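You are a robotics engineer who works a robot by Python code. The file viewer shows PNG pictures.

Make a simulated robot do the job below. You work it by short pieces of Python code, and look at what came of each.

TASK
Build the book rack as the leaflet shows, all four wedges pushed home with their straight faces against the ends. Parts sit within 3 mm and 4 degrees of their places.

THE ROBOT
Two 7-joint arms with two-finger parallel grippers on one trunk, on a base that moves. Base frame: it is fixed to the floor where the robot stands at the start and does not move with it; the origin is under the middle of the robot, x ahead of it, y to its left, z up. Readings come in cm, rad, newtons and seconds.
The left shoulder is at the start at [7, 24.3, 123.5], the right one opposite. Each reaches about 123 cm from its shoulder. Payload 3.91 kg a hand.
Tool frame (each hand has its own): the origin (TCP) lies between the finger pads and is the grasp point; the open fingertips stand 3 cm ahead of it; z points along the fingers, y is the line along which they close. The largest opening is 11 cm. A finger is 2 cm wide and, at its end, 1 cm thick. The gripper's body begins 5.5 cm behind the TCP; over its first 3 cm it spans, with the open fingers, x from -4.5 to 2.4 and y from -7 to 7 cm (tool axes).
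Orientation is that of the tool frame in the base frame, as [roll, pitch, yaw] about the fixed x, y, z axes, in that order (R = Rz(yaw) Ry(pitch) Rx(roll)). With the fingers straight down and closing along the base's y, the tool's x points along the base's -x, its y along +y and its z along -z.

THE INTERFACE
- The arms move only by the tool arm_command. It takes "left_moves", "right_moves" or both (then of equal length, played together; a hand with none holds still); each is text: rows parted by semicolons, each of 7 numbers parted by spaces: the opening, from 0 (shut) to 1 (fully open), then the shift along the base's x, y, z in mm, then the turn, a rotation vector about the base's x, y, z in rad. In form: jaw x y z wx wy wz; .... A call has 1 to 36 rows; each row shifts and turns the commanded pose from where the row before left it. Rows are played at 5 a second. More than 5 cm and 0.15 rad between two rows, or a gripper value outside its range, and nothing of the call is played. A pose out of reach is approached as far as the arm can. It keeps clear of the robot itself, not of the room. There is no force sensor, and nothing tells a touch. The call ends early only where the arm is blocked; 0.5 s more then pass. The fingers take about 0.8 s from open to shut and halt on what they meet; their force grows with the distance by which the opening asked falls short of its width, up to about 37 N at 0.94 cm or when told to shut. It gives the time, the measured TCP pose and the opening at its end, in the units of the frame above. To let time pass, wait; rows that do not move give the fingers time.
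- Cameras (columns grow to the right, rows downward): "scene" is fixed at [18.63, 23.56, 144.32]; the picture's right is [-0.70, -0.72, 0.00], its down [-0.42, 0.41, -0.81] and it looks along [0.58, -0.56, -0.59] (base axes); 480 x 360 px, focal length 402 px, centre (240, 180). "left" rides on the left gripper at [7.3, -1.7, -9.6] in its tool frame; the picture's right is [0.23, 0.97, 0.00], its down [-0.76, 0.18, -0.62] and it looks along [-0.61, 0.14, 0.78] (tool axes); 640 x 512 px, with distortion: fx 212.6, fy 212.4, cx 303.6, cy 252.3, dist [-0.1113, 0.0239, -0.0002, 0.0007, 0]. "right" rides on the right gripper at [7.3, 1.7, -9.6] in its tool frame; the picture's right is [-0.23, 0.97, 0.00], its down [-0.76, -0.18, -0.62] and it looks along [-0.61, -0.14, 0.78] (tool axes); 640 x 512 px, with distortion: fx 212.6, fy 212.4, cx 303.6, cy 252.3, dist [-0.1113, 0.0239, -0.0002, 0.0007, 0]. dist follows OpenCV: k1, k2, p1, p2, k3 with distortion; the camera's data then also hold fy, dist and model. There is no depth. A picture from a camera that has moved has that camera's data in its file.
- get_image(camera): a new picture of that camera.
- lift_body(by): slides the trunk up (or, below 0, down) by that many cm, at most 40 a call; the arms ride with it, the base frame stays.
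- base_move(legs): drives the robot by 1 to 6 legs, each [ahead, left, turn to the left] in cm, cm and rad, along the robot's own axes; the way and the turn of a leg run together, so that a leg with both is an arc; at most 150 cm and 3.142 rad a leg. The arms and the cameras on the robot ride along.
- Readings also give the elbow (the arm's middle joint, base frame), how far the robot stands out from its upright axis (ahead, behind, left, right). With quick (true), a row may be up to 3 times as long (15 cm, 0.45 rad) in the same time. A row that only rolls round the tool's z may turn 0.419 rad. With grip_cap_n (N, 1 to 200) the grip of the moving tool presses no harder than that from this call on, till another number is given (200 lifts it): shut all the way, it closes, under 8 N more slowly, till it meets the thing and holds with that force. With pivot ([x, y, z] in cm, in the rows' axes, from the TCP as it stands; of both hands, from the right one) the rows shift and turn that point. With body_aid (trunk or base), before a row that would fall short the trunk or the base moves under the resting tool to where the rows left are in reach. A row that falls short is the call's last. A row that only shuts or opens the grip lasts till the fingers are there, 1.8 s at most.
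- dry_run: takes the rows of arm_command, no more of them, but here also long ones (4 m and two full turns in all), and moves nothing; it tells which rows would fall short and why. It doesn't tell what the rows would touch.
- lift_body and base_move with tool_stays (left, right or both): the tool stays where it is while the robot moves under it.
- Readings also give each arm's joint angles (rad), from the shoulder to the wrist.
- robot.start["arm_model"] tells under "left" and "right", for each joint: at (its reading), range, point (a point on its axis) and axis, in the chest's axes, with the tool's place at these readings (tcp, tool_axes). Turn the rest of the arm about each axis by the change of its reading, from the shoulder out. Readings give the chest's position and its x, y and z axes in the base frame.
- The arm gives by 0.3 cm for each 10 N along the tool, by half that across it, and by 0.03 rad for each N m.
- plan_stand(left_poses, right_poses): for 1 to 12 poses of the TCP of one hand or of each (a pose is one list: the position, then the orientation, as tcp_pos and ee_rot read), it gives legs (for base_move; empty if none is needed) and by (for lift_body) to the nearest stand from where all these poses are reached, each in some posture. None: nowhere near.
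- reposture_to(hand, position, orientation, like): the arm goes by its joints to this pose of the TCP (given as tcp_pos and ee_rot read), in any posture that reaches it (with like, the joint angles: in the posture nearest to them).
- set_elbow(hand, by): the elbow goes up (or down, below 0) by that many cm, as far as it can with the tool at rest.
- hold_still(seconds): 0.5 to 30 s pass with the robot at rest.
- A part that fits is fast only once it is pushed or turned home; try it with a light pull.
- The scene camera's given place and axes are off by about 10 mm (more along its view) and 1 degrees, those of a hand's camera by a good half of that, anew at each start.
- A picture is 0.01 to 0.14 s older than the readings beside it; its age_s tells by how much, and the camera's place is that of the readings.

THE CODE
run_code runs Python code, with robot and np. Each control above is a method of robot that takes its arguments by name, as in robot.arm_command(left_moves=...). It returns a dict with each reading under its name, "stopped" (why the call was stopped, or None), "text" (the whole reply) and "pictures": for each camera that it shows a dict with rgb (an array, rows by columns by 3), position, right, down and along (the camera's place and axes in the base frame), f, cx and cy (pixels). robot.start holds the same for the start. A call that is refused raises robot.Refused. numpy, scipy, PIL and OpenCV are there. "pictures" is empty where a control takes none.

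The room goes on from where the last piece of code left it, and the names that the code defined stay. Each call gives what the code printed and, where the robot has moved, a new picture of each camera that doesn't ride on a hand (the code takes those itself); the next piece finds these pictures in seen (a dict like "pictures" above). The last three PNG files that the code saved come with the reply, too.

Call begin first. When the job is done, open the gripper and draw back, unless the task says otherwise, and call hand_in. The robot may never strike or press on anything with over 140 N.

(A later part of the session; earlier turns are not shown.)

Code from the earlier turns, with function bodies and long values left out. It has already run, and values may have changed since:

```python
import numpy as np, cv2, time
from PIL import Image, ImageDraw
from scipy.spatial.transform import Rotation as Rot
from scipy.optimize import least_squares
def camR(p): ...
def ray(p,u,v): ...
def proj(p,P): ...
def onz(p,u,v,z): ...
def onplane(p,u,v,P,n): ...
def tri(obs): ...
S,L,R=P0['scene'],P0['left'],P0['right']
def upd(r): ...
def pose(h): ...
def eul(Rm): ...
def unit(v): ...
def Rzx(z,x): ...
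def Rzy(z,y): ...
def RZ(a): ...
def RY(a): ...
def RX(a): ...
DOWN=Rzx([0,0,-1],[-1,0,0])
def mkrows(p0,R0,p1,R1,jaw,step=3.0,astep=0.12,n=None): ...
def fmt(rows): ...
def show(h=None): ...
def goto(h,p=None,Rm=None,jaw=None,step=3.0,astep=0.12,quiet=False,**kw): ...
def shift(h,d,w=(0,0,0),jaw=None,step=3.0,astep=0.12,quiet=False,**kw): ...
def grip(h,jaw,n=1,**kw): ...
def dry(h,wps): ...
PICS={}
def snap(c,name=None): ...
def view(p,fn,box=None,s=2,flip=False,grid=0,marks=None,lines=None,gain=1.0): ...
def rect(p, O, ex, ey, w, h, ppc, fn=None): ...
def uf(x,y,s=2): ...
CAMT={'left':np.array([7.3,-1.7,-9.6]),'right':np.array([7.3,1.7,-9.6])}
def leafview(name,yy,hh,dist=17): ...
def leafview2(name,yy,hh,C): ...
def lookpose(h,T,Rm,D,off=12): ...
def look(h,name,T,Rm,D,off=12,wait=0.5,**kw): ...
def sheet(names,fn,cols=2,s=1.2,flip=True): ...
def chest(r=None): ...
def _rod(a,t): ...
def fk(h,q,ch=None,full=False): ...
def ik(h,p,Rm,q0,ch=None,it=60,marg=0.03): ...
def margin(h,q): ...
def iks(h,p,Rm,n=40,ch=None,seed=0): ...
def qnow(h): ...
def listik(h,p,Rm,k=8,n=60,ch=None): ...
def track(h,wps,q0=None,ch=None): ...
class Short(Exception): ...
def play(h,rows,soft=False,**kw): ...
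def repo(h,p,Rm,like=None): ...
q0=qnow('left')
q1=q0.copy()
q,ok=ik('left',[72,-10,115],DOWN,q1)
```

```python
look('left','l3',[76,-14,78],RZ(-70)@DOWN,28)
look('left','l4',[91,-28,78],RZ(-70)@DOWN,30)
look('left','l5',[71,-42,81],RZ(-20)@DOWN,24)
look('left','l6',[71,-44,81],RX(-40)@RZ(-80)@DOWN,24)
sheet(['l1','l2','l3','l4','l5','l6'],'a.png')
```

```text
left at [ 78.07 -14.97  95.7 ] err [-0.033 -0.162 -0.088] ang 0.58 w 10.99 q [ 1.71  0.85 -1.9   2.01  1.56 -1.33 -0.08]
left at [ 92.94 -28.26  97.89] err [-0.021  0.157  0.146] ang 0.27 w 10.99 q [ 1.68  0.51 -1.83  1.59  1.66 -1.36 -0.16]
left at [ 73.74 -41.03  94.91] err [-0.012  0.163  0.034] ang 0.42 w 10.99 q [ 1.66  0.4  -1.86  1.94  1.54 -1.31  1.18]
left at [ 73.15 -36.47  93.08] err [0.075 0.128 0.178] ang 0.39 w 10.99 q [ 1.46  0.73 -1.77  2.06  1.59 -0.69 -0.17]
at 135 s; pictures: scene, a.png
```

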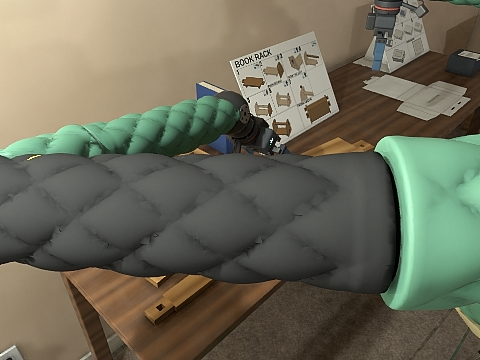

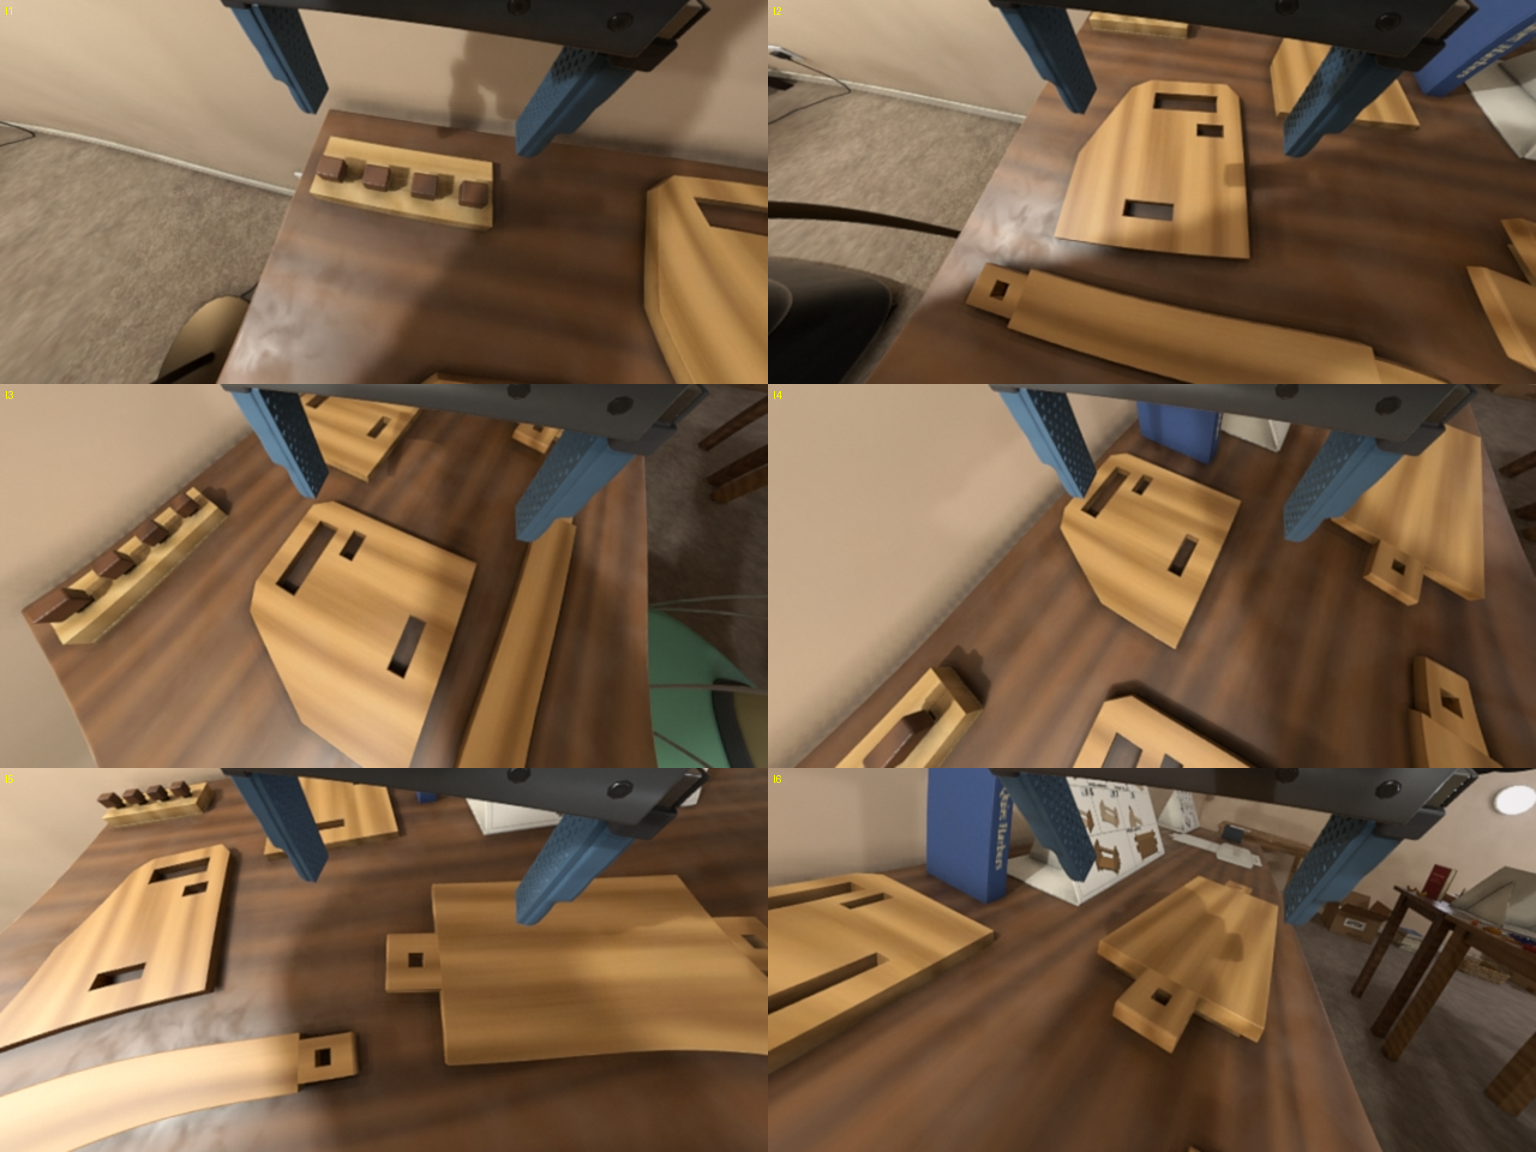

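```python
def sh(x,y,s=1.2):  # sheet px -> picture px
    x=x%768; y=y%384; return (639.5-x/s, 319.5-y/s)
def T(*a): return tri([(PICS[n],*sh(x,y)) for n,x,y in a])
print('shelf hole R',T(('r1',547,193),('r2',1138,252),('r3',424,620),('r4',1131,657),('r5',547,1118),('r6',1353,986)))
print('shelf hole L',T(('r1',203,234),('r6',1011,951),('r7',334,198),('r8',386,196)), T(('l5',416,960),('l6',1162,997),('l4',1399,567)))
print('rail hole R',T(('r7',225,316),('r8',279,200),('r10',128,684),('r12',534,1074),('r13',1014,1073)))
print('endA br',T(('r11',1117,627),('r12',401,979),('r13',1170,963)),T(('l2',1249,258),('l3',476,563),('l5',208,990)))
print('endB br',T(('r9',1260,226),('r10',415,738)))
def topview(n,z,x0,x1,y0,y1,ppc=30,fn=None):
    im=rect(n,[x1,y1,z],[0,-1,0],[-1,0,0],y1-y0,x1-x0,ppc); d=ImageDraw.Draw(im)
    for x in range(int(np.ceil(x0/2)*2),int(x1)+1,2):
        d.text((2,(x1-x)*ppc-5),str(x),fill=(255,255,0))
        for y in range(int(np.ceil(y0/2)*2),int(y1)+1,2):
            X,Y=(y1-y)*ppc,(x1-x)*ppc; d.ellipse([X-1,Y-1,X+1,Y+1],fill=(0,255,0))
    for y in range(int(np.ceil(y0/2)*2),int(y1)+1,2): d.text(((y1-y)*ppc-8,2),str(y),fill=(255,255,0))
    if fn: im.save(fn)
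    return im
```

```text
shelf hole R (array([ 68.115, -74.634,  80.218]), [0.35, 0.63, 0.61, 0.87, 0.72, 0.18])
shelf hole L (array([ 71.74 , -40.438,  80.673]), [0.56, 0.38, 0.33, 0.64]) (array([ 72.014, -41.498,  80.608]), [0.39, 0.33, 0.31])
rail hole R (array([ 65.268, -32.326,  78.475]), [0.82, 0.46, 0.71, 0.96, 1.21])
endA br (array([ 71.825, -19.84 ,  75.603]), [0.76, 0.86, 0.53]) (array([ 72.288, -20.438,  77.146]), [0.54, 0.49, 0.08])
endB br (array([ 90.489, -42.112,  75.613]), [0.63, 0.63])
at 135 s; pictures: none, as the robot has not moved
```

```python
OBS={
'r1':dict(sFL=(197,346),sBR=(503,128),sFR=(561,291),tLF=(167,267),tLB=(186,209),tRB=(562,167),tRF=(580,213),hL=(203,234),hR=(547,193),lb=(333,92)),
'r2':dict(sBR=(1108,149),hR=(1138,252),tRB=(1171,211),tRF=(1180,290)),
'r3':dict(sBR=(388,522),hR=(424,620),tRB=(449,574),tRF=(468,659),lb=(303,507)),
'r4':dict(sFR=(1021,666),sBR=(1236,592),hR=(1131,657),tRF=(1091,714),tRB=(1184,682),lb=(1243,500)),
'r5':dict(sBL=(338,859),sBR=(557,1013),hR=(547,1118),lb=(436,858),tRB=(589,1112)),
'r6':dict(sFL=(968,1022),sBL=(1067,912),sBR=(1304,928),sFR=(1376,1089),hL=(1011,951),hR=(1353,986),lb=(1151,898),rR=(897,1016)),
'r7':dict(sBL=(362,118),sFL=(356,317),sBR=(629,97),hL=(334,198),tLB=(308,171),tLF=(298,231),rR=(225,316),lb=(432,68)),
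'r8':dict(sBL=(457,152),sFL=(333,290),hL=(386,196),tLB=(385,160),tLF=(347,197),rR=(279,200),lb=(561,149)),
'r9':dict(Bbr=(1260,226),Bbl=(1081,218),Bm=(1166,189),Bs=(1216,116),As=(988,250),lb=(1375,249)),
'r10':dict(Bbr=(415,738),Bbl=(362,539),Bm=(416,606),Bs=(526,632),Abr=(223,543),As=(320,489),rR=(128,684)),
'r11':dict(Abr=(1117,627),Abl=(1084,479),Am=(1126,524),As=(1225,543),rL=(1044,465),Bbl=(1294,610),Bm=(1395,708)),
'r12':dict(Abr=(401,979),Abl=(218,975),Am=(307,943),As=(370,869),rL=(160,1029),rR=(534,1074),hL=(633,993),lb=(653,874)),
'r13':dict(Abr=(1170,963),Am=(1232,883),As=(1324,969),rR=(1014,1073),rL=(1188,792)),
'l2':dict(Abr=(1249,258),Abl=(1056,236),Am=(1148,210),As=(1210,130),rL=(999,290)),
'l3':dict(Abr=(476,563),Am=(406,647),As=(353,545),Bm=(377,427)),
'l4':dict(Bbr=(1241,501),Bbl=(1173,647),Bm=(1183,555),Bs=(1141,485),hL=(1399,567),rR=(1452,704)),
'l5':dict(Abr=(208,990),Am=(117,977),As=(195,889),hL=(416,960),sBL=(433,884),sFL=(446,1064),rR=(323,1058),sBR=(677,875)),
'l6':dict(hL=(1162,997),sBL=(1099,940),sFL=(1262,1028),Bbr=(996,930),lb=(1078,904))}
# nominal mounts
MOUNT0={}
for h,pre in [('left','l'),('right','r')]:
    ps=[PICS[n] for n in OBS if n[0]==pre]
    ts=np.array([p['tR'].T@(p['position']-p['tp']) for p in ps]); Rs=Rot.from_matrix([p['tR'].T@camR(p) for p in ps])
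    print(h,ts.mean(0),ts.std(0),np.degrees((Rs*Rs.mean().inv()).magnitude()).max())
    MOUNT0[h]=(ts.mean(0),Rs.mean().as_matrix())
def rv(w): return Rot.from_rotvec(w).as_matrix()
def mkcam(p,m=None,d=None):
    h=p['cam']; t0,R0=MOUNT0[h]
    if m is None: m=MCAL[h]
    tp,tR=p['tp'],p['tR']
    if d is not None: tp=tp+d[:3]; tR=rv(d[3:])@tR
    Rc=tR@rv(m[3:])@R0; q=dict(p); q.update(position=tp+tR@(t0+m[:3]),right=Rc[:,0],down=Rc[:,1],along=Rc[:,2]); return q
pn=sorted({k for o in OBS.values() for k in o}); names=list(OBS)
X0=np.array([tri([(PICS[n],*sh(*OBS[n][k])) for n in names if k in OBS[n]])[0] for k in pn])
def res(x,sp=0.1,sa=0.004):
    m={'left':x[:6],'right':x[6:12]}; D=x[12:12+6*len(names)].reshape(-1,6); X=x[12+6*len(names):].reshape(-1,3); out=[]
    for i,n in enumerate(names):
        c=mkcam(PICS[n],m[PICS[n]['cam']],D[i]); ks=list(OBS[n])
        out.append((proj(c,X[[pn.index(k) for k in ks]])-np.array([sh(*OBS[n][k]) for k in ks])).ravel())
    out+= [(D/[sp,sp,sp,sa,sa,sa]).ravel(), x[:12]/np.array([.6,.6,.6,.012,.012,.012]*2)]
    return np.concatenate(out)
sol=least_squares(res,np.r_[np.zeros(12+6*len(names)),X0.ravel()],loss='soft_l1',f_scale=1.5,x_scale='jac')
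x=sol.x; MCAL={'left':x[:6],'right':x[6:12]}; print(MCAL)
D=x[12:12+6*len(names)].reshape(-1,6); X=x[12+6*len(names):].reshape(-1,3); PT=dict(zip(pn,X))
nobs=2*sum(len(o) for o in OBS.values()); print('rms px',np.sqrt(np.mean(sol.fun[:nobs]**2)))
for n,d in zip(names,D): print(n,d[:3],np.degrees(d[3:]))
for k in pn: print(k,PT[k])
```

```text
left [ 7.329 -1.631 -9.613] [0.085 0.093 0.042] 0.1643980962815073
right [ 7.232  1.699 -9.465] [0.047 0.081 0.094] 0.20740443308528447
{'left': array([-0.078,  0.425,  0.046, -0.017, -0.001,  0.   ]), 'right': array([-0.834, -1.003,  0.498,  0.002, -0.002, -0.001])}
rms px 0.6115151335799676
r1 [ 0.007 -0.044  0.004] [-0.043 -0.035  0.057]
r2 [ 0.047 -0.056 -0.006] [-0.061 -0.038 -0.018]
r3 [0.003 0.049 0.035] [0.098 0.01  0.057]
r4 [-0.066  0.001 -0.037] [-0.12   0.137  0.024]
r5 [-0.054  0.048  0.067] [ 0.11   0.054 -0.033]
r6 [0.02  0.014 0.022] [ 0.015 -0.055 -0.156]
r7 [-0.013 -0.033 -0.071] [0.027 0.014 0.08 ]
r8 [0.009 0.012 0.001] [ 0.044  0.012 -0.025]
r9 [ 0.039 -0.035  0.017] [-0.101 -0.063 -0.031]
r10 [-0.007 -0.03  -0.036] [-0.068 -0.134 -0.106]
r11 [ 0.016  0.026 -0.003] [0.213 0.085 0.056]
r12 [-0.034 -0.027 -0.048] [-0.026  0.081  0.132]
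r13 [0.014 0.004 0.1  ] [-0.011 -0.057  0.069]
l2 [-0.01   0.013  0.001] [0.02  0.024 0.06 ]
l3 [-0.035 -0.005 -0.011] [-0.017  0.025 -0.07 ]
l4 [ 0.009  0.003 -0.022] [ 0.04  -0.111  0.06 ]
l5 [ 0.067  0.009 -0.005] [-0.055 -0.038 -0.037]
l6 [-0.014  0.052  0.006] [ 0.032 -0.012 -0.018]
Abl [70.115 -0.812 77.054]
Abr [ 72.736 -19.666  77.505]
Am [74.853 -9.2   77.59 ]
As [ 85.252 -14.118  77.662]
Bbl [ 90.005 -22.351  76.781]
Bbr [ 91.485 -41.441  77.693]
Bm [ 94.283 -31.252  77.704]
Bs [104.621 -36.557  77.193]
hL [ 72.893 -41.145  80.397]
hR [ 69.144 -75.155  80.44 ]
lb [ 90.28  -54.286  76.529]
rL [64.577  2.056 77.597]
rR [ 66.193 -32.132  77.584]
sBL [ 80.672 -44.201  80.273]
sBR [ 77.206 -73.991  80.517]
sFL [ 64.766 -42.379  80.243]
sFR [ 61.486 -72.115  80.535]
tLB [ 75.588 -38.927  80.546]
tLF [ 70.707 -38.365  80.452]
tRB [ 71.322 -78.065  80.446]
tRF [ 66.383 -77.471  80.486]
at 135 s; pictures: none, as the robot has not moved
```

```python
for i in range(4):
    r=upd(robot.hold_still(seconds=0.5)); p=snap('left'); print(r['left_tcp_pos'],r['left_ee_rot'],p['position'],p['along'])
r=robot.get_image(camera='left'); print(r.keys())
def cal(n): return mkcam(PICS[n]) if isinstance(n,str) else mkcam(n)
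topview(cal('r11'),77.6,60,94,-36,4,30,'a.png')
topview(cal('r10'),77.6,84,114,-46,-14,36,'b.png')
topview(cal('r1'),80.45,58,84,-82,-34,28,'c.png')
```

```text
[73.17, -36.49, 93.04] [-2.991, 0.687, 1.798] [ 70.31 -24.97  95.97] [ 0.242 -0.943 -0.228]
[73.17, -36.49, 93.04] [-2.991, 0.687, 1.798] [ 70.32 -24.97  95.97] [ 0.242 -0.943 -0.228]
[73.17, -36.49, 93.04] [-2.991, 0.687, 1.798] [ 70.32 -24.97  95.97] [ 0.242 -0.943 -0.228]
[73.17, -36.49, 93.04] [-2.991, 0.687, 1.798] [ 70.32 -24.97  95.97] [ 0.242 -0.943 -0.228]
dict_keys(['stopped', 'text', 'taken', 'pictures'])
at 137 s; pictures: scene, a.png, b.png, c.png
```

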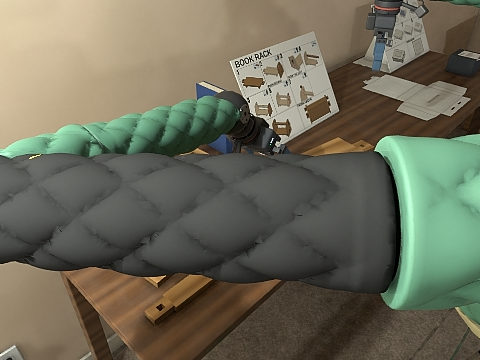

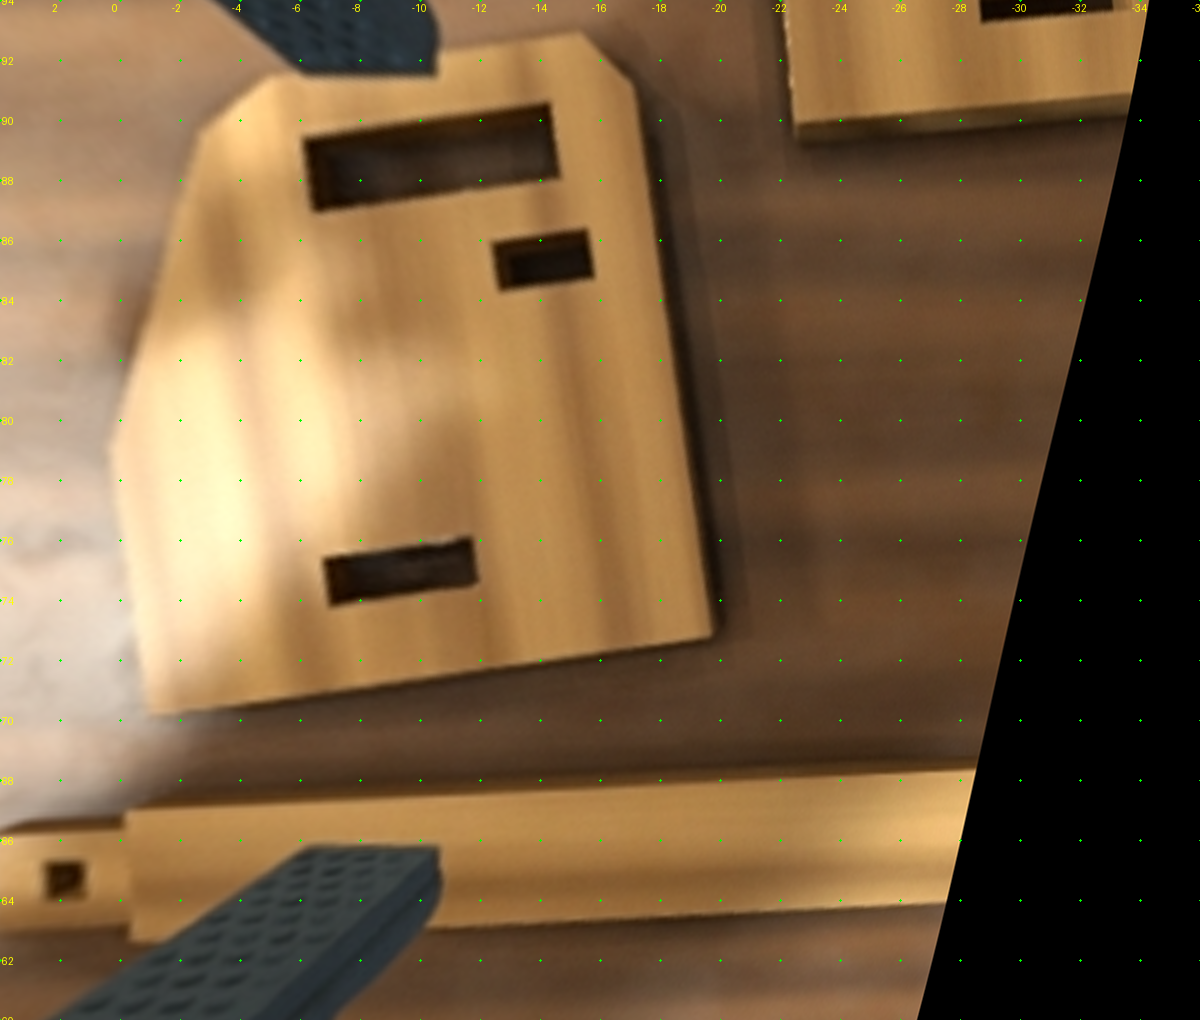

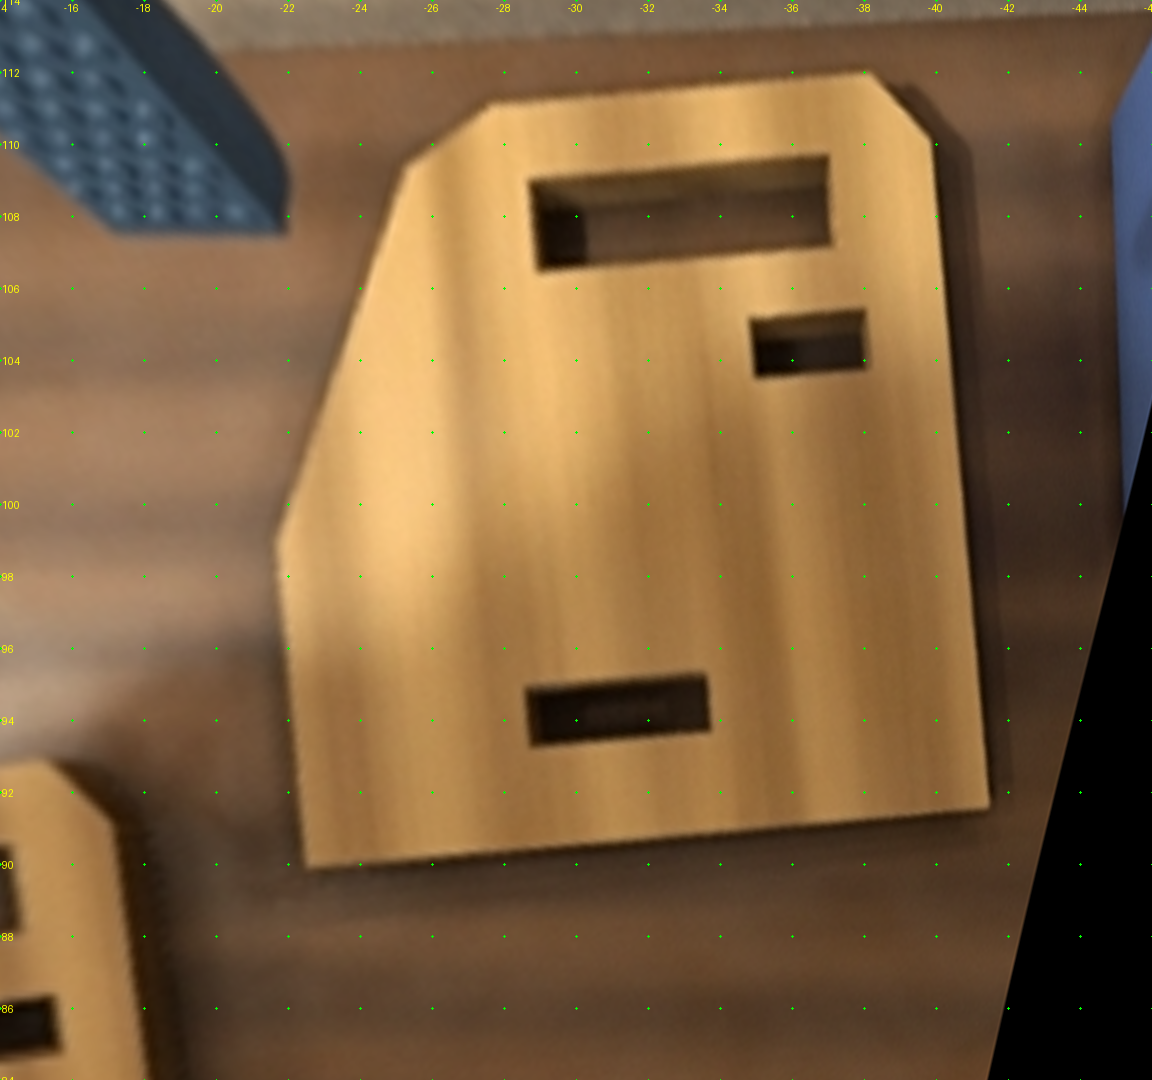

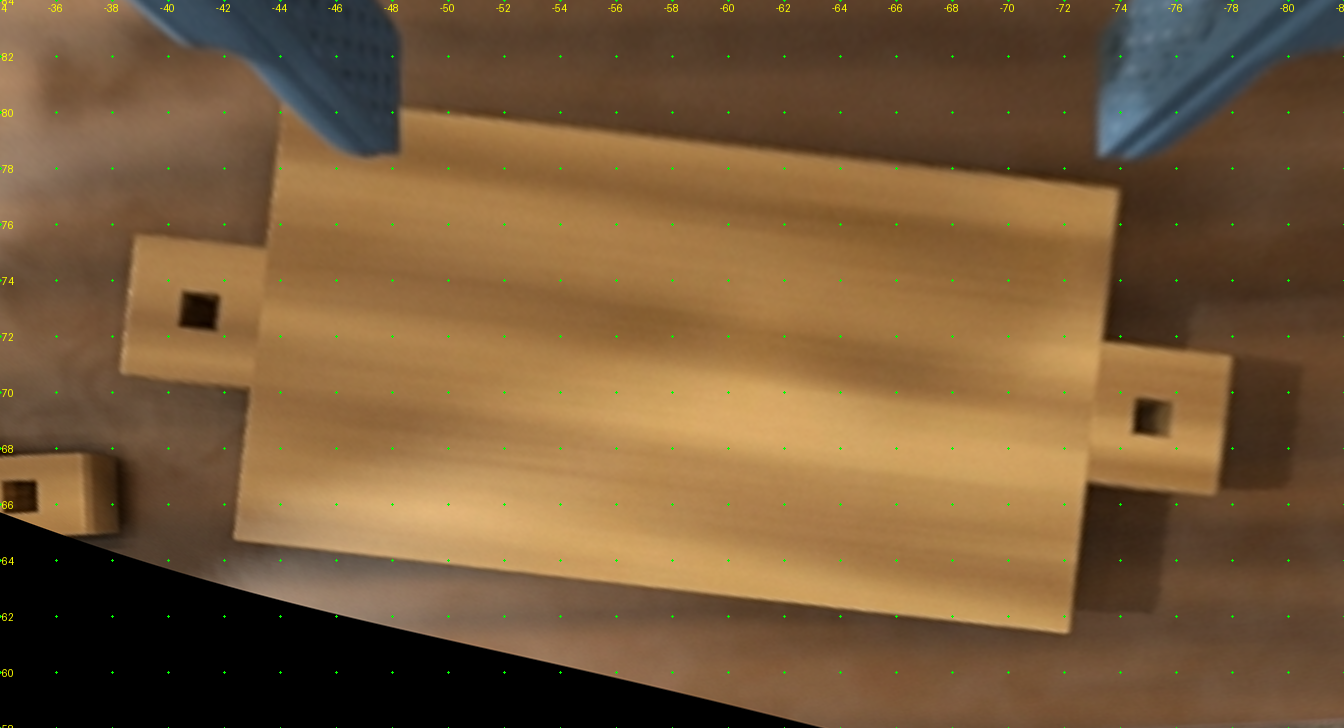

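```python
src4 = r'''
from scipy.ndimage import map_coordinates, gaussian_filter
# prism: (outline Nx2 ccw, [holes ccw], lo, hi, M) ; local 3D = M @ [a,b,c]
MZ=np.eye(3)                                   # a=X,b=Y,c=Z
MY=np.array([[1,0,0],[0,0,-1],[0,1,0.]])       # a=X,b=Z,c=-Y
MX=np.array([[0,0,1],[1,0,0],[0,1,0.]])        # a=Y,b=Z,c=X
def rc(a0,a1,b0,b1): return np.array([[a0,b0],[a1,b0],[a1,b1],[a0,b1]],float)
DIM=dict(sw=8,sl=15,st=1.5,tw=2.5,tl=19.6,tu=0.0,td=1.5,hw=.65,h0=16.5,h1=17.8,
 ef=-9.03,eb=10.05,et=.75,eH=20.65,e1z=9.05,e2x=-4.5,e2z=19.1,e3x=-2.15,e4x=8.5,e5z=18.55,
 mw=2.55,m0=2.8,m1=4.4,ux=6.19,uw=1.62,u0=12.5,u1=14.1,k0=-1.2,k1=7.1,kz0=15.96,kz1=18.46,
 rw=2.2,rl=15,rt=1.7,qw=1.58,ql=19.6,qu=0.1,qd=1.6,gw=.65,g0=16.5,g1=17.8)
def m_shelf(d):
    return [(rc(-d['sw'],d['sw'],-d['sl'],d['sl']),[],-d['st'],0,MZ),
      (rc(-d['tw'],d['tw'],d['sl']-.01,d['tl']),[rc(-d['hw'],d['hw'],d['h0'],d['h1'])],-d['td'],-d['tu'],MZ),
      (rc(-d['tw'],d['tw'],-d['tl'],-d['sl']+.01),[rc(-d['hw'],d['hw'],-d['h1'],-d['h0'])],-d['td'],-d['tu'],MZ)]
def m_rail(d):
    return [(rc(-d['rw'],d['rw'],-d['rl'],d['rl']),[],-d['rt'],0,MZ),
      (rc(-d['qw'],d['qw'],d['rl']-.01,d['ql']),[rc(-d['gw'],d['gw'],d['g0'],d['g1'])],-d['qd'],-d['qu'],MZ),
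      (rc(-d['qw'],d['qw'],-d['ql'],-d['rl']+.01),[rc(-d['gw'],d['gw'],-d['g1'],-d['g0'])],-d['qd'],-d['qu'],MZ)]
def m_end(d):
    o=np.array([[d['ef'],0],[d['eb'],0],[d['eb'],d['e5z']],[d['e4x'],d['eH']],[d['e3x'],d['eH']],[d['e2x'],d['e2z']],[d['ef'],d['e1z']]])
    return [(o,[rc(-d['mw'],d['mw'],d['m0'],d['m1']),rc(d['ux']-d['uw'],d['ux']+d['uw'],d['u0'],d['u1']),rc(d['k0'],d['k1'],d['kz0'],d['kz1'])],-d['et'],d['et'],MY)]
MODEL={'shelf':m_shelf,'rail':m_rail,'A':m_end,'B':m_end}
SKIP={'shelf':{(1,0,0),(2,0,2)},'rail':{(1,0,0),(2,0,2)}}
def edges(name,d=None,meta=False):
    E=[];I=[]
    for pi,(o,hs,lo,hi,M) in enumerate(MODEL[name](d or DIM)):
        for li,L in enumerate([o]+hs):
            n=len(L); N=np.roll(L,-1,0)
            e=np.zeros((n,3,2,3))
            e[:,:,0,:2]=L[:,None]; e[:,:2,1,:2]=N[:,None]; e[:,2,1,:2]=L
            e[:,0,:,2]=hi; e[:,1,:,2]=lo; e[:,2,0,2]=lo; e[:,2,1,2]=hi
            E.append(e.reshape(-1,2,3)@M.T)
            if meta: I+=[(pi,li,k,t) for k in range(n) for t in range(3)]
    E=np.concatenate(E); return (E,I) if meta else E
def inpoly(P,L):
    x,y=P[:,0:1],P[:,1:2]; N=np.roll(L,-1,0)
    with np.errstate(all='ignore'):
        c=((L[:,1]>y)!=(N[:,1]>y))&(x<(N[:,0]-L[:,0])*(y-L[:,1])/(N[:,1]-L[:,1])+L[:,0])
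    return c.sum(1)%2==1
def hits(prisms,T,C,P,eps=0.06):
    # does the segment from P (world) towards camera C hit the prisms?
    t0,R0=T; occ=np.zeros(len(P),bool)
    for o,hs,lo,hi,M in prisms:
        Q=((P-t0)@R0)@M; c=((C-t0)@R0)@M; D=c-Q; Ln=np.linalg.norm(D,axis=1); D=D/Ln[:,None]
        with np.errstate(all='ignore'):
            for z in (lo,hi):
                s=(z-Q[:,2])/D[:,2]; H=Q[:,:2]+s[:,None]*D[:,:2]; m=(s>eps)&(s<Ln)&inpoly(H,o)
                for hh in hs: m&=~inpoly(H,hh)
                occ|=m
            for L in [o]+hs:
                for a,b in zip(L,np.roll(L,-1,0)):
                    e=b-a; n=np.array([e[1],-e[0]]); s=((a-Q[:,:2])@n)/(D[:,:2]@n); H=Q+s[:,None]*D; u=(H[:,:2]-a)@e/(e@e)
                    occ|=(s>eps)&(s<Ln)&(u>=0)&(u<=1)&(H[:,2]>=lo)&(H[:,2]<=hi)
    return occ
def gripmask(h,w,grow=3):
    # picture mask of own gripper at opening w
    m=np.zeros((512,640),np.uint8); c=mkcam(dict(PICS['r1' if h=='right' else 'l2'],tp=np.zeros(3),tR=np.eye(3)))
    for s in (-1,1):
        for (z0,z1,a0,a1,t0,t1) in [(0.,3.1,1.05,1.05,1.5,1.0),(-6.,0.3,1.15,1.1,2.4,1.7)]:
            pts=[[sx*a,s*(w/2+k*t),z] for (z,a,t) in [(z0,a0,t0),(z1,a1,t1)] for sx in (-1,1) for k in (0,1)]
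            cv2.fillConvexPoly(m,cv2.convexHull(np.round(proj(c,pts)).astype(np.int32)),1)
    body={'right':[(0,512),(0,400),(95,395),(122,335),(135,312),(165,313),(500,266),(545,254),(580,280),(640,320),(640,512)],
          'left':[(0,512),(0,385),(45,335),(48,305),(76,278),(98,258),(130,268),(400,310),(456,312),(492,372),(582,512)]}[h]
    cv2.fillPoly(m,[np.array(body,np.int32)],1)
    return cv2.dilate(m,np.ones((2*grow+1,2*grow+1),np.uint8))>0
def samples(c,name,POSE,px=4.0,mask=None,extra=()):
    E,I=edges(name,meta=True); t0,R0=POSE[name]; W=E@R0.T+t0; idx=[];tt=[]
    Rc=camR(c)
    for i,(e,meta) in enumerate(zip(W,I)):
        if meta[:3] in SKIP.get(name,()): continue
        s=np.linspace(0,1,41); P=e[0]+s[:,None]*(e[1]-e[0]); q=(P-c['position'])@Rc
        ok=(q[:,2]>2)&(np.hypot(q[:,0],q[:,1])<2.1*q[:,2])
        if ok.sum()<2: continue
        uv=proj(c,P[ok]); L=np.r_[0,np.cumsum(np.linalg.norm(np.diff(uv,axis=0),axis=1))]
        if L[-1]<6: continue
        n=max(1,int((L[-1]-4)/px)); ls=2+(np.arange(n)+.5)*(L[-1]-4)/n
        tt+=list(np.interp(ls,L,s[ok])); idx+=[i]*n
    if not idx: return np.zeros(0,int),np.zeros(0)
    idx=np.array(idx); tt=np.array(tt); P=W[idx,0]+tt[:,None]*(W[idx,1]-W[idx,0]); uv=proj(c,P)
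    H,Wd=c['rgb'].shape[:2]
    ok=(uv[:,0]>4)&(uv[:,0]<Wd-5)&(uv[:,1]>4)&(uv[:,1]<H-5)
    idx,tt,P,uv=idx[ok],tt[ok],P[ok],uv[ok]
    ok=np.ones(len(P),bool)
    if mask is not None: ok&=~mask[np.round(uv[:,1]).astype(int),np.round(uv[:,0]).astype(int)]
    for k,T in POSE.items(): ok&=~hits(MODEL[k](DIM),T,c['position'],P)
    for pr,T in extra: ok&=~hits(pr,T,c['position'],P)
    return idx[ok],tt[ok]
def lin(rgb): return (rgb/255.)**GAM*255
GAM=1.0
def measure(c,name,POSE,rng=2.5,px=4.0,mask=None,thr=3.0,extra=(),sep=3.0):
    idx,tt=samples(c,name,POSE,px,mask,extra)
    if len(idx)==0: return None
    t0,R0=POSE[name]; W=edges(name)@R0.T+t0; D=W[idx,1]-W[idx,0]; P=W[idx,0]+tt[:,None]*D
    uv=proj(c,P); tg=proj(c,P+0.01*D/np.linalg.norm(D,axis=1)[:,None])-uv; tg/=np.linalg.norm(tg,axis=1)[:,None]; nm=np.stack([-tg[:,1],tg[:,0]],1)
    # drop samples with a parallel edge of the model too near
    dd=uv[:,None]-uv[None]; near=(np.abs((dd*nm[:,None]).sum(2))<sep)&(np.abs((dd*tg[:,None]).sum(2))<px*0.6)&(idx[:,None]!=idx[None])&(np.abs(tg@tg.T)>0.9)
    s=np.arange(-rng-1,rng+1.01,0.25); a=np.array([-1.5,-.75,0,.75,1.5])
    G=uv[:,None,None]+s[None,:,None,None]*nm[:,None,None]+a[None,None,:,None]*tg[:,None,None]
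    img=lin(c['rgb'].astype(np.float32)).astype(np.float32)
    Gf=G.reshape(len(uv),-1,2).astype(np.float32)
    pr=cv2.remap(img,Gf[...,0],Gf[...,1],cv2.INTER_CUBIC).reshape(len(uv),len(s),5,3).mean(2)
    g=np.linalg.norm(pr[:,6:]-pr[:,:-6],axis=2)/1.5/1.732; sc=s[3:-3]
    k=(g*np.exp(-.5*(sc/(rng*1.0))**2)).argmax(1); ar=np.arange(len(k))
    for _ in range(6):
        k=np.clip(k,1,len(sc)-2); k=k+(g[ar,k+1]>g[ar,k]).astype(int)-((g[ar,k-1]>g[ar,k])&(g[ar,k+1]<=g[ar,k])).astype(int)
    ok=(k>0)&(k<len(sc)-1); k=np.clip(k,1,len(sc)-2)
    g0,g1,g2=g[ar,k-1],g[ar,k],g[ar,k+1]; off=sc[k]+0.25*0.5*(g0-g2)/np.minimum(g0-2*g1+g2,-1e-6)
    ok&=(g1>thr)&(g1>=g0)&(g1>=g2)&~near.any(1)
    if ok.sum()==0: return None
    w=np.clip(g1/12,0.25,1)
    return dict(idx=idx[ok],tt=tt[ok],uv=(uv+off[:,None]*nm)[ok],nm=nm[ok],w=w[ok],g=g1[ok])
def eres(c,E,T,m):
    e=E[m['idx']]; P=(e[:,0]+m['tt'][:,None]*(e[:,1]-e[:,0]))@T[1].T+T[0]
    return ((proj(c,P)-m['uv'])*m['nm']).sum(1)
def overlay(c,POSE,fn=None,box=None,s=2,names=None,mask=None,flip=True,gain=1.0,px=3.0):
    if box is None: box=(0,0,640,340) if c['cam']!='scene' else (0,0,480,360)
    box=[int(round(b)) for b in box]
    im=view(c,None,box=box,s=s,gain=gain); d=ImageDraw.Draw(im)
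    for name in (names or POSE):
        idx,tt=samples(c,name,POSE,px,mask)
        if len(idx)==0: continue
        t0,R0=POSE[name]; W=edges(name)@R0.T+t0; uv=proj(c,W[idx,0]+tt[:,None]*(W[idx,1]-W[idx,0]))
        for u,v in uv:
            x,y=(u+.5-box[0])*s,(v+.5-box[1])*s; r=0.6 if s<4 else 1.1; d.ellipse([x-r,y-r,x+r,y+r],fill=(0,255,255))
    if flip and c['cam']!='scene': im=im.rotate(180)
    if fn: im.save(fn)
    return im
def tile(ims,fn,cols=2):
    w=max(i.width for i in ims); h=max(i.height for i in ims); out=Image.new('RGB',(w*cols,h*((len(ims)+cols-1)//cols)))
    for i,im in enumerate(ims): out.paste(im,((i%cols)*w,(i//cols)*h))
    out.save(fn)
'''
open('h4.py','w').write(src4); exec(src4)
POSE={}
ang=lambda v: np.degrees(np.arctan2(v[1],v[0]))
a=ang(PT['hL']-PT['hR'])-90; POSE['shelf']=(np.r_[(PT['hL']+PT['hR'])[:2]/2,80.45],RZ(a))
a=ang(PT['rL']-PT['rR'])-90; POSE['rail']=(np.r_[(PT['rL']+PT['rR'])[:2]/2,77.7],RZ(a))
FLAT=np.array([[0,0,1],[-1,0,0],[0,-1,0.]])  # columns: X->-y, Y->-z, Z->+x
for k,m,a in [('A',[74.85,-9.3],7.9),('B',[94.28,-31.2],4.9)]:
    Rm=RZ(a)@FLAT; POSE[k]=(np.r_[m,76.85]-3.6*Rm[:,2],Rm)
GM={h:gripmask(h,11.0) for h in ['left','right']}
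c=cal('r12'); c2=dict(c); c2['rgb']=(c['rgb']*(1-0.5*GM['right'][...,None])+60*GM['right'][...,None]).astype(np.uint8)
overlay(c2,POSE,'a.png',s=2.2)
c=cal('l5'); c2=dict(c); c2['rgb']=(c['rgb']*(1-0.5*GM['left'][...,None])+60*GM['left'][...,None]).astype(np.uint8)
overlay(c2,POSE,'b.png',s=2.2)
```

```text
at 137 s; pictures: a.png, b.png
```

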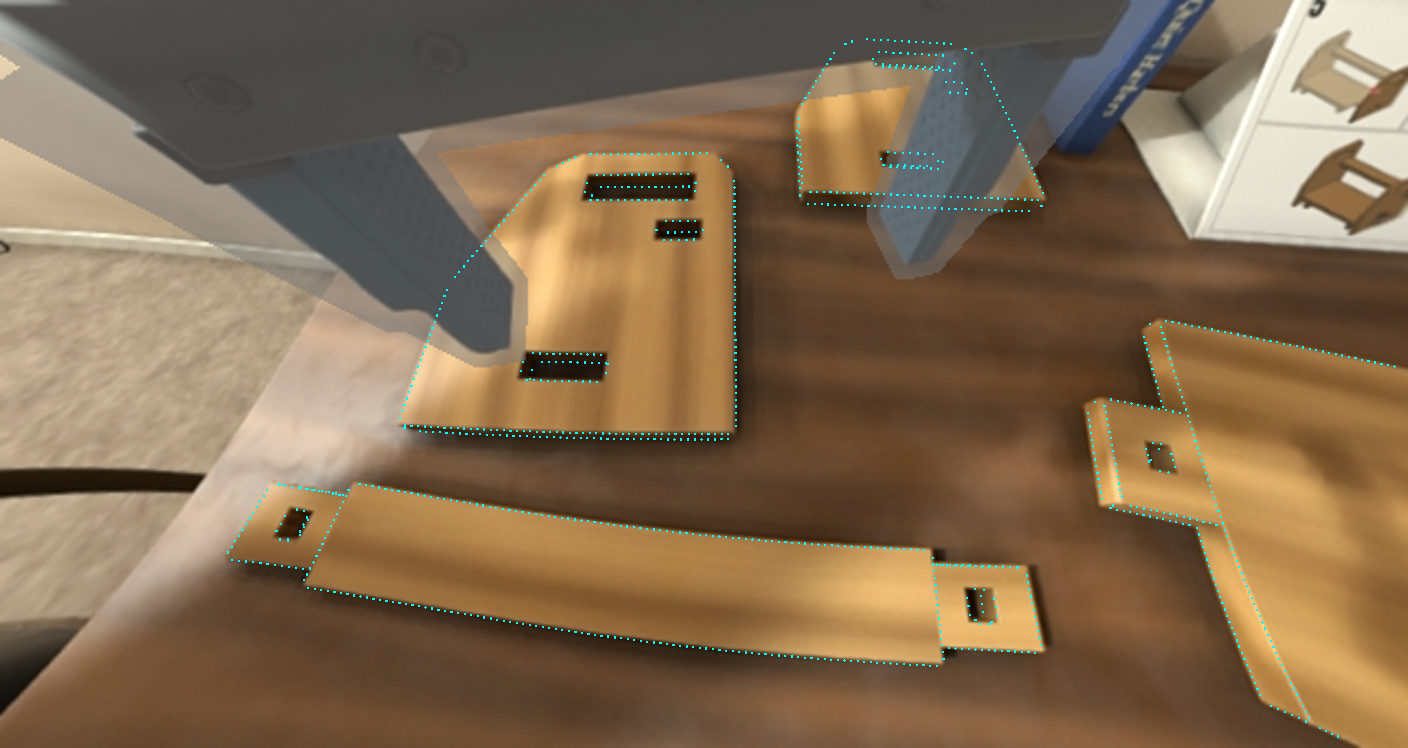

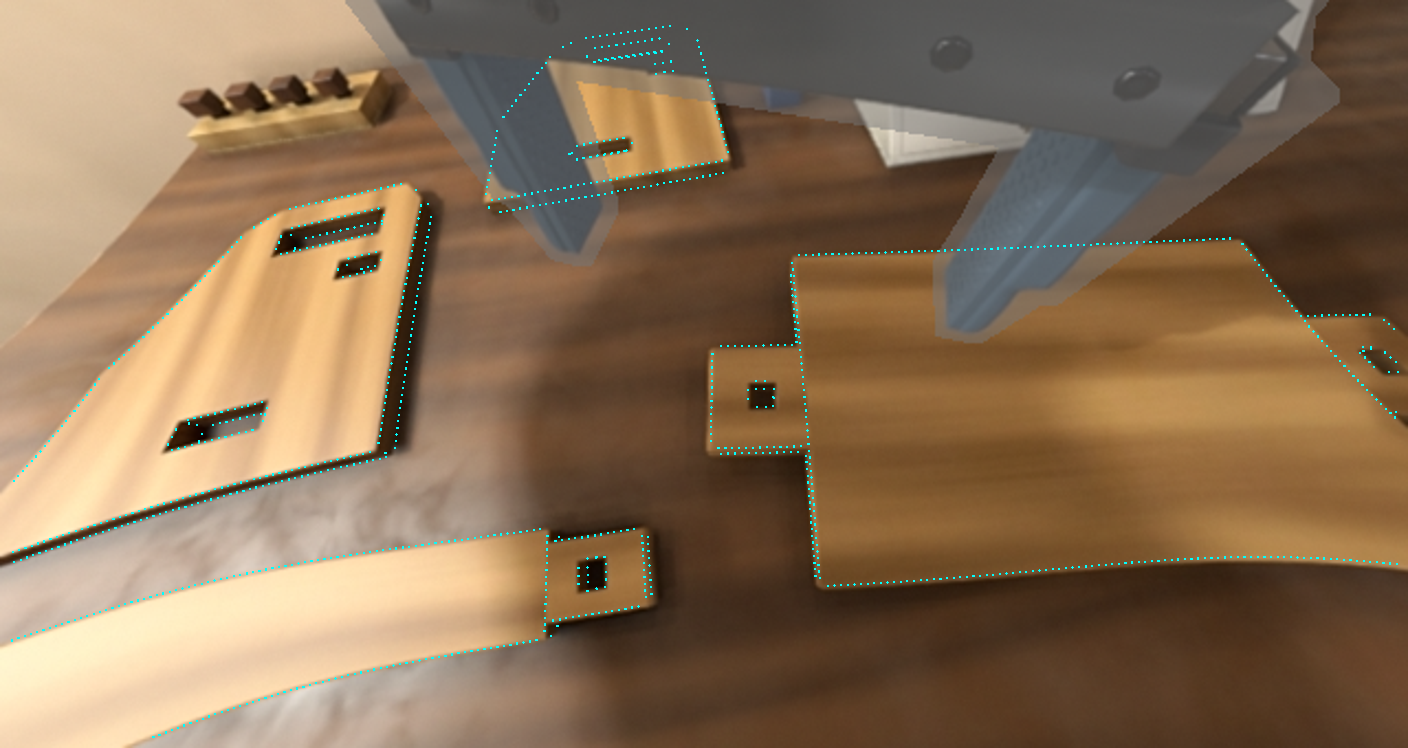

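```python
src5 = r'''
def gn(f,x0,it=3,eps=1e-4):
    # f(x)-> (pixel residuals, weights, prior residuals)
    x=x0.copy()
    for _ in range(it):
        r,w,pr=f(x); J=np.zeros((len(r),len(x))); Jp=np.zeros((len(pr),len(x)))
        for i in range(len(x)):
            xx=x.copy(); xx[i]+=eps; r2,_,p2=f(xx); J[:,i]=(r2-r)/eps; Jp[:,i]=(p2-pr)/eps
        dx=np.zeros(len(x))
        for k in range(8):
            rr=r+J@dx; ww=w**2/(1+(rr/0.45)**2)/SIG**2
            H=J.T@(J*ww[:,None])+Jp.T@Jp+1e-9*np.eye(len(x)); dx=-np.linalg.solve(H,J.T@(ww*r)+Jp.T@pr)
        x+=dx
    r,w,pr=f(x); return x,np.sqrt(np.diag(np.linalg.inv(H))),r
SIG=0.8
'''
open('h5.py','w').write(src5); exec(src5)
DPIC={n:d.copy() for n,d in zip(names,D)}
for n in DPIC: PICS[n]['d']=DPIC[n]
def cal(n):
    p=PICS[n] if isinstance(n,str) else n
    return mkcam(p,None,p.get('d'))
TZ=76.1
def globalfit(names,dk,rng):
    global TZ
    M=[]
    for n in names:
        c=cal(n)
        for k in POSE:
            m=measure(c,k,POSE,rng=rng,mask=GM[c['cam']],px=5)
            if m is not None: M.append((n,k,m))
    parts=list(POSE); nn=len(names)
    x0=np.r_[MCAL['left'],MCAL['right'],np.concatenate([PICS[n]['d'] for n in names]),np.zeros(6*len(parts)),[DIM[k] for k in dk],TZ]
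    def unpack(x):
        m={'left':x[:6],'right':x[6:12]}; D=x[12:12+6*nn].reshape(-1,6); Q=x[12+6*nn:12+6*nn+6*len(parts)].reshape(-1,6)
        d=dict(DIM); d.update(zip(dk,x[12+6*nn+6*len(parts):-1]))
        PS={k:(POSE[k][0]+q[:3],rv(q[3:])@POSE[k][1]) for k,q in zip(parts,Q)}
        return m,D,PS,d,x[-1]
    W=np.concatenate([m['w'] for _,_,m in M])
    def f(x):
        m,D,PS,d,tz=unpack(x); C={n:mkcam(PICS[n],m[PICS[n]['cam']],D[i]) for i,n in enumerate(names)}; E={k:edges(k,d) for k in parts}
        r=np.concatenate([eres(C[n],E[k],PS[k],mm) for n,k,mm in M])
        pr=[(D/[.08,.08,.08,.0025,.0025,.0025]).ravel(),x[:12]/np.array([.8,.8,.8,.012,.012,.012]*2),np.array([(d[k]-DIM0[k])/.3 for k in dk])]
        pr.append(np.r_[PS['shelf'][1][:2,2],PS['rail'][1][:2,2],PS['A'][1][:2,1],PS['B'][1][:2,1]]/0.0005)
        pr.append(np.array([PS['A'][0][2]-d['et']-tz,PS['B'][0][2]-d['et']-tz,PS['rail'][0][2]-d['rt']-tz])/0.01)
        return r,W,np.concatenate(pr)
    x,sd,r=gn(f,x0,it=1)
    m,D,PS,d,TZ=unpack(x); MCAL.update({k:v.copy() for k,v in m.items()}); POSE.update(PS); DIM.update(d)
    for n,dd in zip(names,D): PICS[n]['d']=dd.copy()
    print('n',len(r),'med',np.median(np.abs(r)),'TZ',TZ); return sd,M,r
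DIM0=dict(DIM); t=time.time()
for rng in [3,2,1.5,1.5]: sd,M,r=globalfit(names,list(DIM),rng)
print(time.time()-t); print(MCAL, sd[:12])
print({k:(round(float(v),3),round(float(s),3)) for (k,v),s in zip(DIM.items(),sd[-1-len(DIM):-1])})
for n in names: print(n,PICS[n]['d'][:3],np.degrees(PICS[n]['d'][3:]))
for k in POSE: print(k,POSE[k][0],POSE[k][1][:,0])
```

```text
n 5733 med 0.11612226990934552 TZ 76.05772042929456
n 5851 med 0.11350243225004089 TZ 76.0614300008115
n 5865 med 0.11370821177837634 TZ 76.0648938185813
n 5869 med 0.11422993087418687 TZ 76.0644761646423
10.849934339523315
{'left': array([-0.117,  0.421,  0.11 , -0.018,  0.   , -0.002]), 'right': array([-0.805, -1.028,  0.567,  0.   , -0.003, -0.001])} [0.055 0.054 0.093 0.001 0.001 0.001 0.041 0.039 0.09  0.001 0.001 0.001]
{'sw': (7.977, 0.011), 'sl': (14.985, 0.02), 'st': (1.587, 0.014), 'tw': (2.491, 0.007), 'tl': (19.649, 0.026), 'tu': (-0.025, 0.011), 'td': (1.648, 0.019), 'hw': (0.653, 0.016), 'h0': (16.419, 0.032), 'h1': (17.727, 0.033), 'ef': (-9.009, 0.026), 'eb': (10.022, 0.025), 'et': (0.759, 0.007), 'eH': (20.537, 0.032), 'e1z': (9.037, 0.053), 'e2x': (-4.541, 0.056), 'e2z': (19.027, 0.097), 'e3x': (-2.064, 0.111), 'e4x': (8.477, 0.066), 'e5z': (18.535, 0.087), 'mw': (2.528, 0.019), 'm0': (2.787, 0.013), 'm1': (4.448, 0.015), 'ux': (6.2, 0.029), 'uw': (1.626, 0.018), 'u0': (12.401, 0.025), 'u1': (14.057, 0.026), 'k0': (-1.202, 0.032), 'k1': (7.177, 0.031), 'kz0': (15.845, 0.026), 'kz1': (18.408, 0.029), 'rw': (2.192, 0.005), 'rl': (14.964, 0.027), 'rt': (1.484, 0.023), 'qw': (1.602, 0.006), 'ql': (19.642, 0.032), 'qu': (-0.035, 0.015), 'qd': (1.529, 0.028), 'gw': (0.645, 0.013), 'g0': (16.417, 0.032), 'g1': (17.763, 0.033)}
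r1 [-0.006  0.008 -0.036] [-0.108 -0.014  0.031]
r2 [-0.012 -0.038  0.052] [ 0.041 -0.015 -0.001]
r3 [-0.013  0.04   0.022] [-0.059  0.01  -0.024]
r4 [-0.027 -0.058 -0.009] [0.019 0.016 0.087]
r5 [-0.021  0.065  0.023] [0.155 0.042 0.103]
r6 [ 0.044 -0.003  0.026] [-0.01   0.079 -0.061]
r7 [-0.025 -0.034 -0.059] [-0.027  0.053 -0.021]
r8 [-0.012  0.014  0.053] [0.044 0.074 0.068]
r9 [ 0.053 -0.013 -0.055] [ 0.016 -0.071 -0.062]
r10 [-0.054 -0.004 -0.083] [ 0.01  -0.045 -0.02 ]
r11 [-0.029  0.02   0.055] [ 0.     0.006 -0.121]
r12 [-0.007 -0.069 -0.033] [-0.004  0.037  0.014]
r13 [0.039 0.049 0.054] [ 0.041 -0.069  0.035]
l2 [0.018 0.004 0.006] [ 0.004 -0.029  0.091]
l3 [-0.023  0.033  0.029] [0.083 0.027 0.112]
l4 [0.002 0.029 0.048] [ 0.057 -0.011 -0.065]
l5 [ 0.076 -0.03  -0.028] [-0.014  0.009 -0.107]
l6 [-0.004 -0.011 -0.064] [-0.105 -0.048  0.006]
shelf [ 70.977 -58.158  80.406] [ 0.994 -0.11   0.   ]
rail [ 65.427 -15.107  77.55 ] [ 0.999  0.048 -0.   ]
A [71.322 -9.786 76.823] [ 0.139 -0.99  -0.   ]
B [ 90.614 -31.485  76.822] [ 0.088 -0.996 -0.   ]
at 137 s; pictures: none, as the robot has not moved
```

```python
def snapc(h,name,wait=0.5):
    if wait: upd(robot.hold_still(seconds=wait))
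    return snap(h,name)
c=cal('l2'); view(c,'a.png',s=2,flip=True,box=(300,100,640,340))
print('baseboard',onz(cal('l2'),*sh(800,95),0),onz(cal('l2'),*sh(1010,122),0), onz(cal('l1'),*sh(100,152),0),onz(cal('l1'),*sh(280,194),0))
print('table back',onz(cal('l1'),*sh(330,111),76),onz(cal('l1'),*sh(700,160),76))
topview(cal('l1'),81,98,114,-14,12,50,'b.png')
```

```text
baseboard [ 94.097 222.781   0.   ] [109.614  80.264   0.   ] [103.266 152.817   0.   ] [110.608  54.219   0.   ]
table back [111.676  11.968  76.   ] [114.221 -33.333  76.   ]
at 137 s; pictures: a.png, b.png
```

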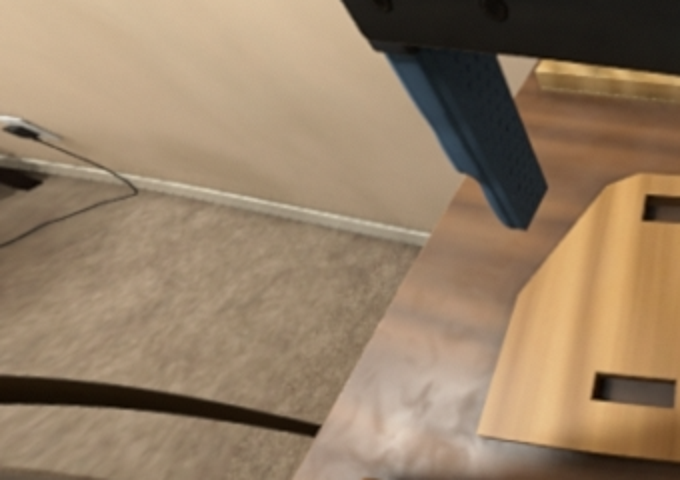

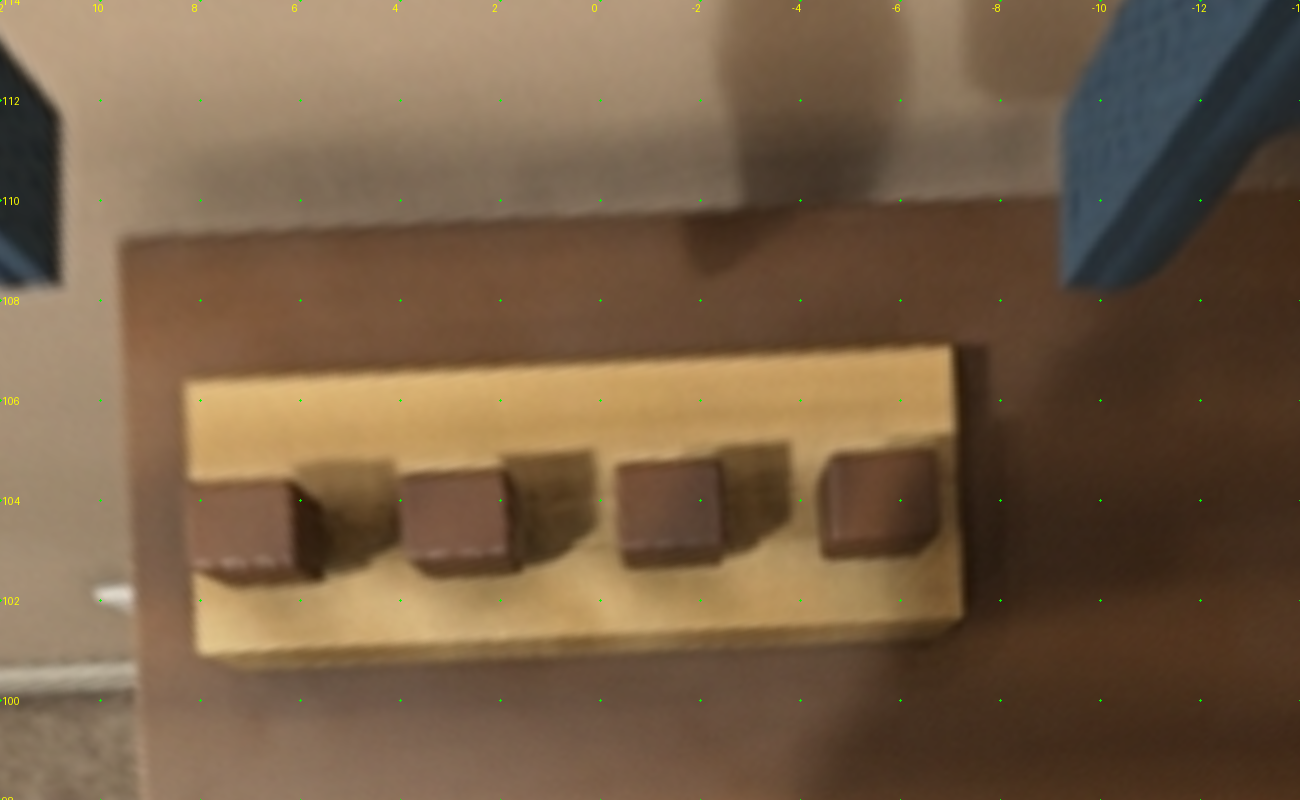

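```python
goto('left',[76,-20,102],RZ(-20)@DOWN)
Rw=RY(-62)@RZ(180)@DOWN   # camera on top
Rw2=RY(-55)@DOWN
print(lookpose('left',[104,0,80],Rw2,18,8),Rw2@CAMT['left'])
track('left',[([88,0,96],Rw2),(lookpose('left',[104,0,80],Rw2,18,8),Rw2)])
goto('left',[88,0,96],Rw2)
look('left','w1',[104,0,80],Rw2,18,8)
rect(cal('w1'),[103.6,10,85],[0,-1,0],[0,0,-1],20,11,65,'a.png')
view('w1','b.png',s=2,flip=True,box=(0,0,640,340))
```

```text
left at [ 76.08 -19.93 101.91] err [ 0.08  0.07 -0.09] ang 0.18 w 10.99 q [ 1.8   0.78 -1.9   2.06  1.63 -1.35  0.89]
[100.013   1.7    88.645] [-12.051  -1.7    -0.473]
ok [ 1.57  1.12 -1.92  2.06  0.37 -0.9   1.49] minmarg 0.39 el [ 42.  37. 123.]
ok [ 1.48  0.95 -1.92  1.71  0.35 -0.71  1.5 ] minmarg 0.53 el [ 50.  32. 120.]
left at [87.96 -0.22 95.91] err [-0.04 -0.22 -0.09] ang 0.19 w 10.99 q [ 1.54  1.14 -1.9   2.08  0.35 -0.92  1.49]
left at [99.86  1.62 88.61] err [-0.153 -0.08  -0.035] ang 0.20 w 10.99 q [ 1.46  0.98 -1.88  1.74  0.35 -0.74  1.48]
at 144 s; pictures: scene, a.png, b.png
```

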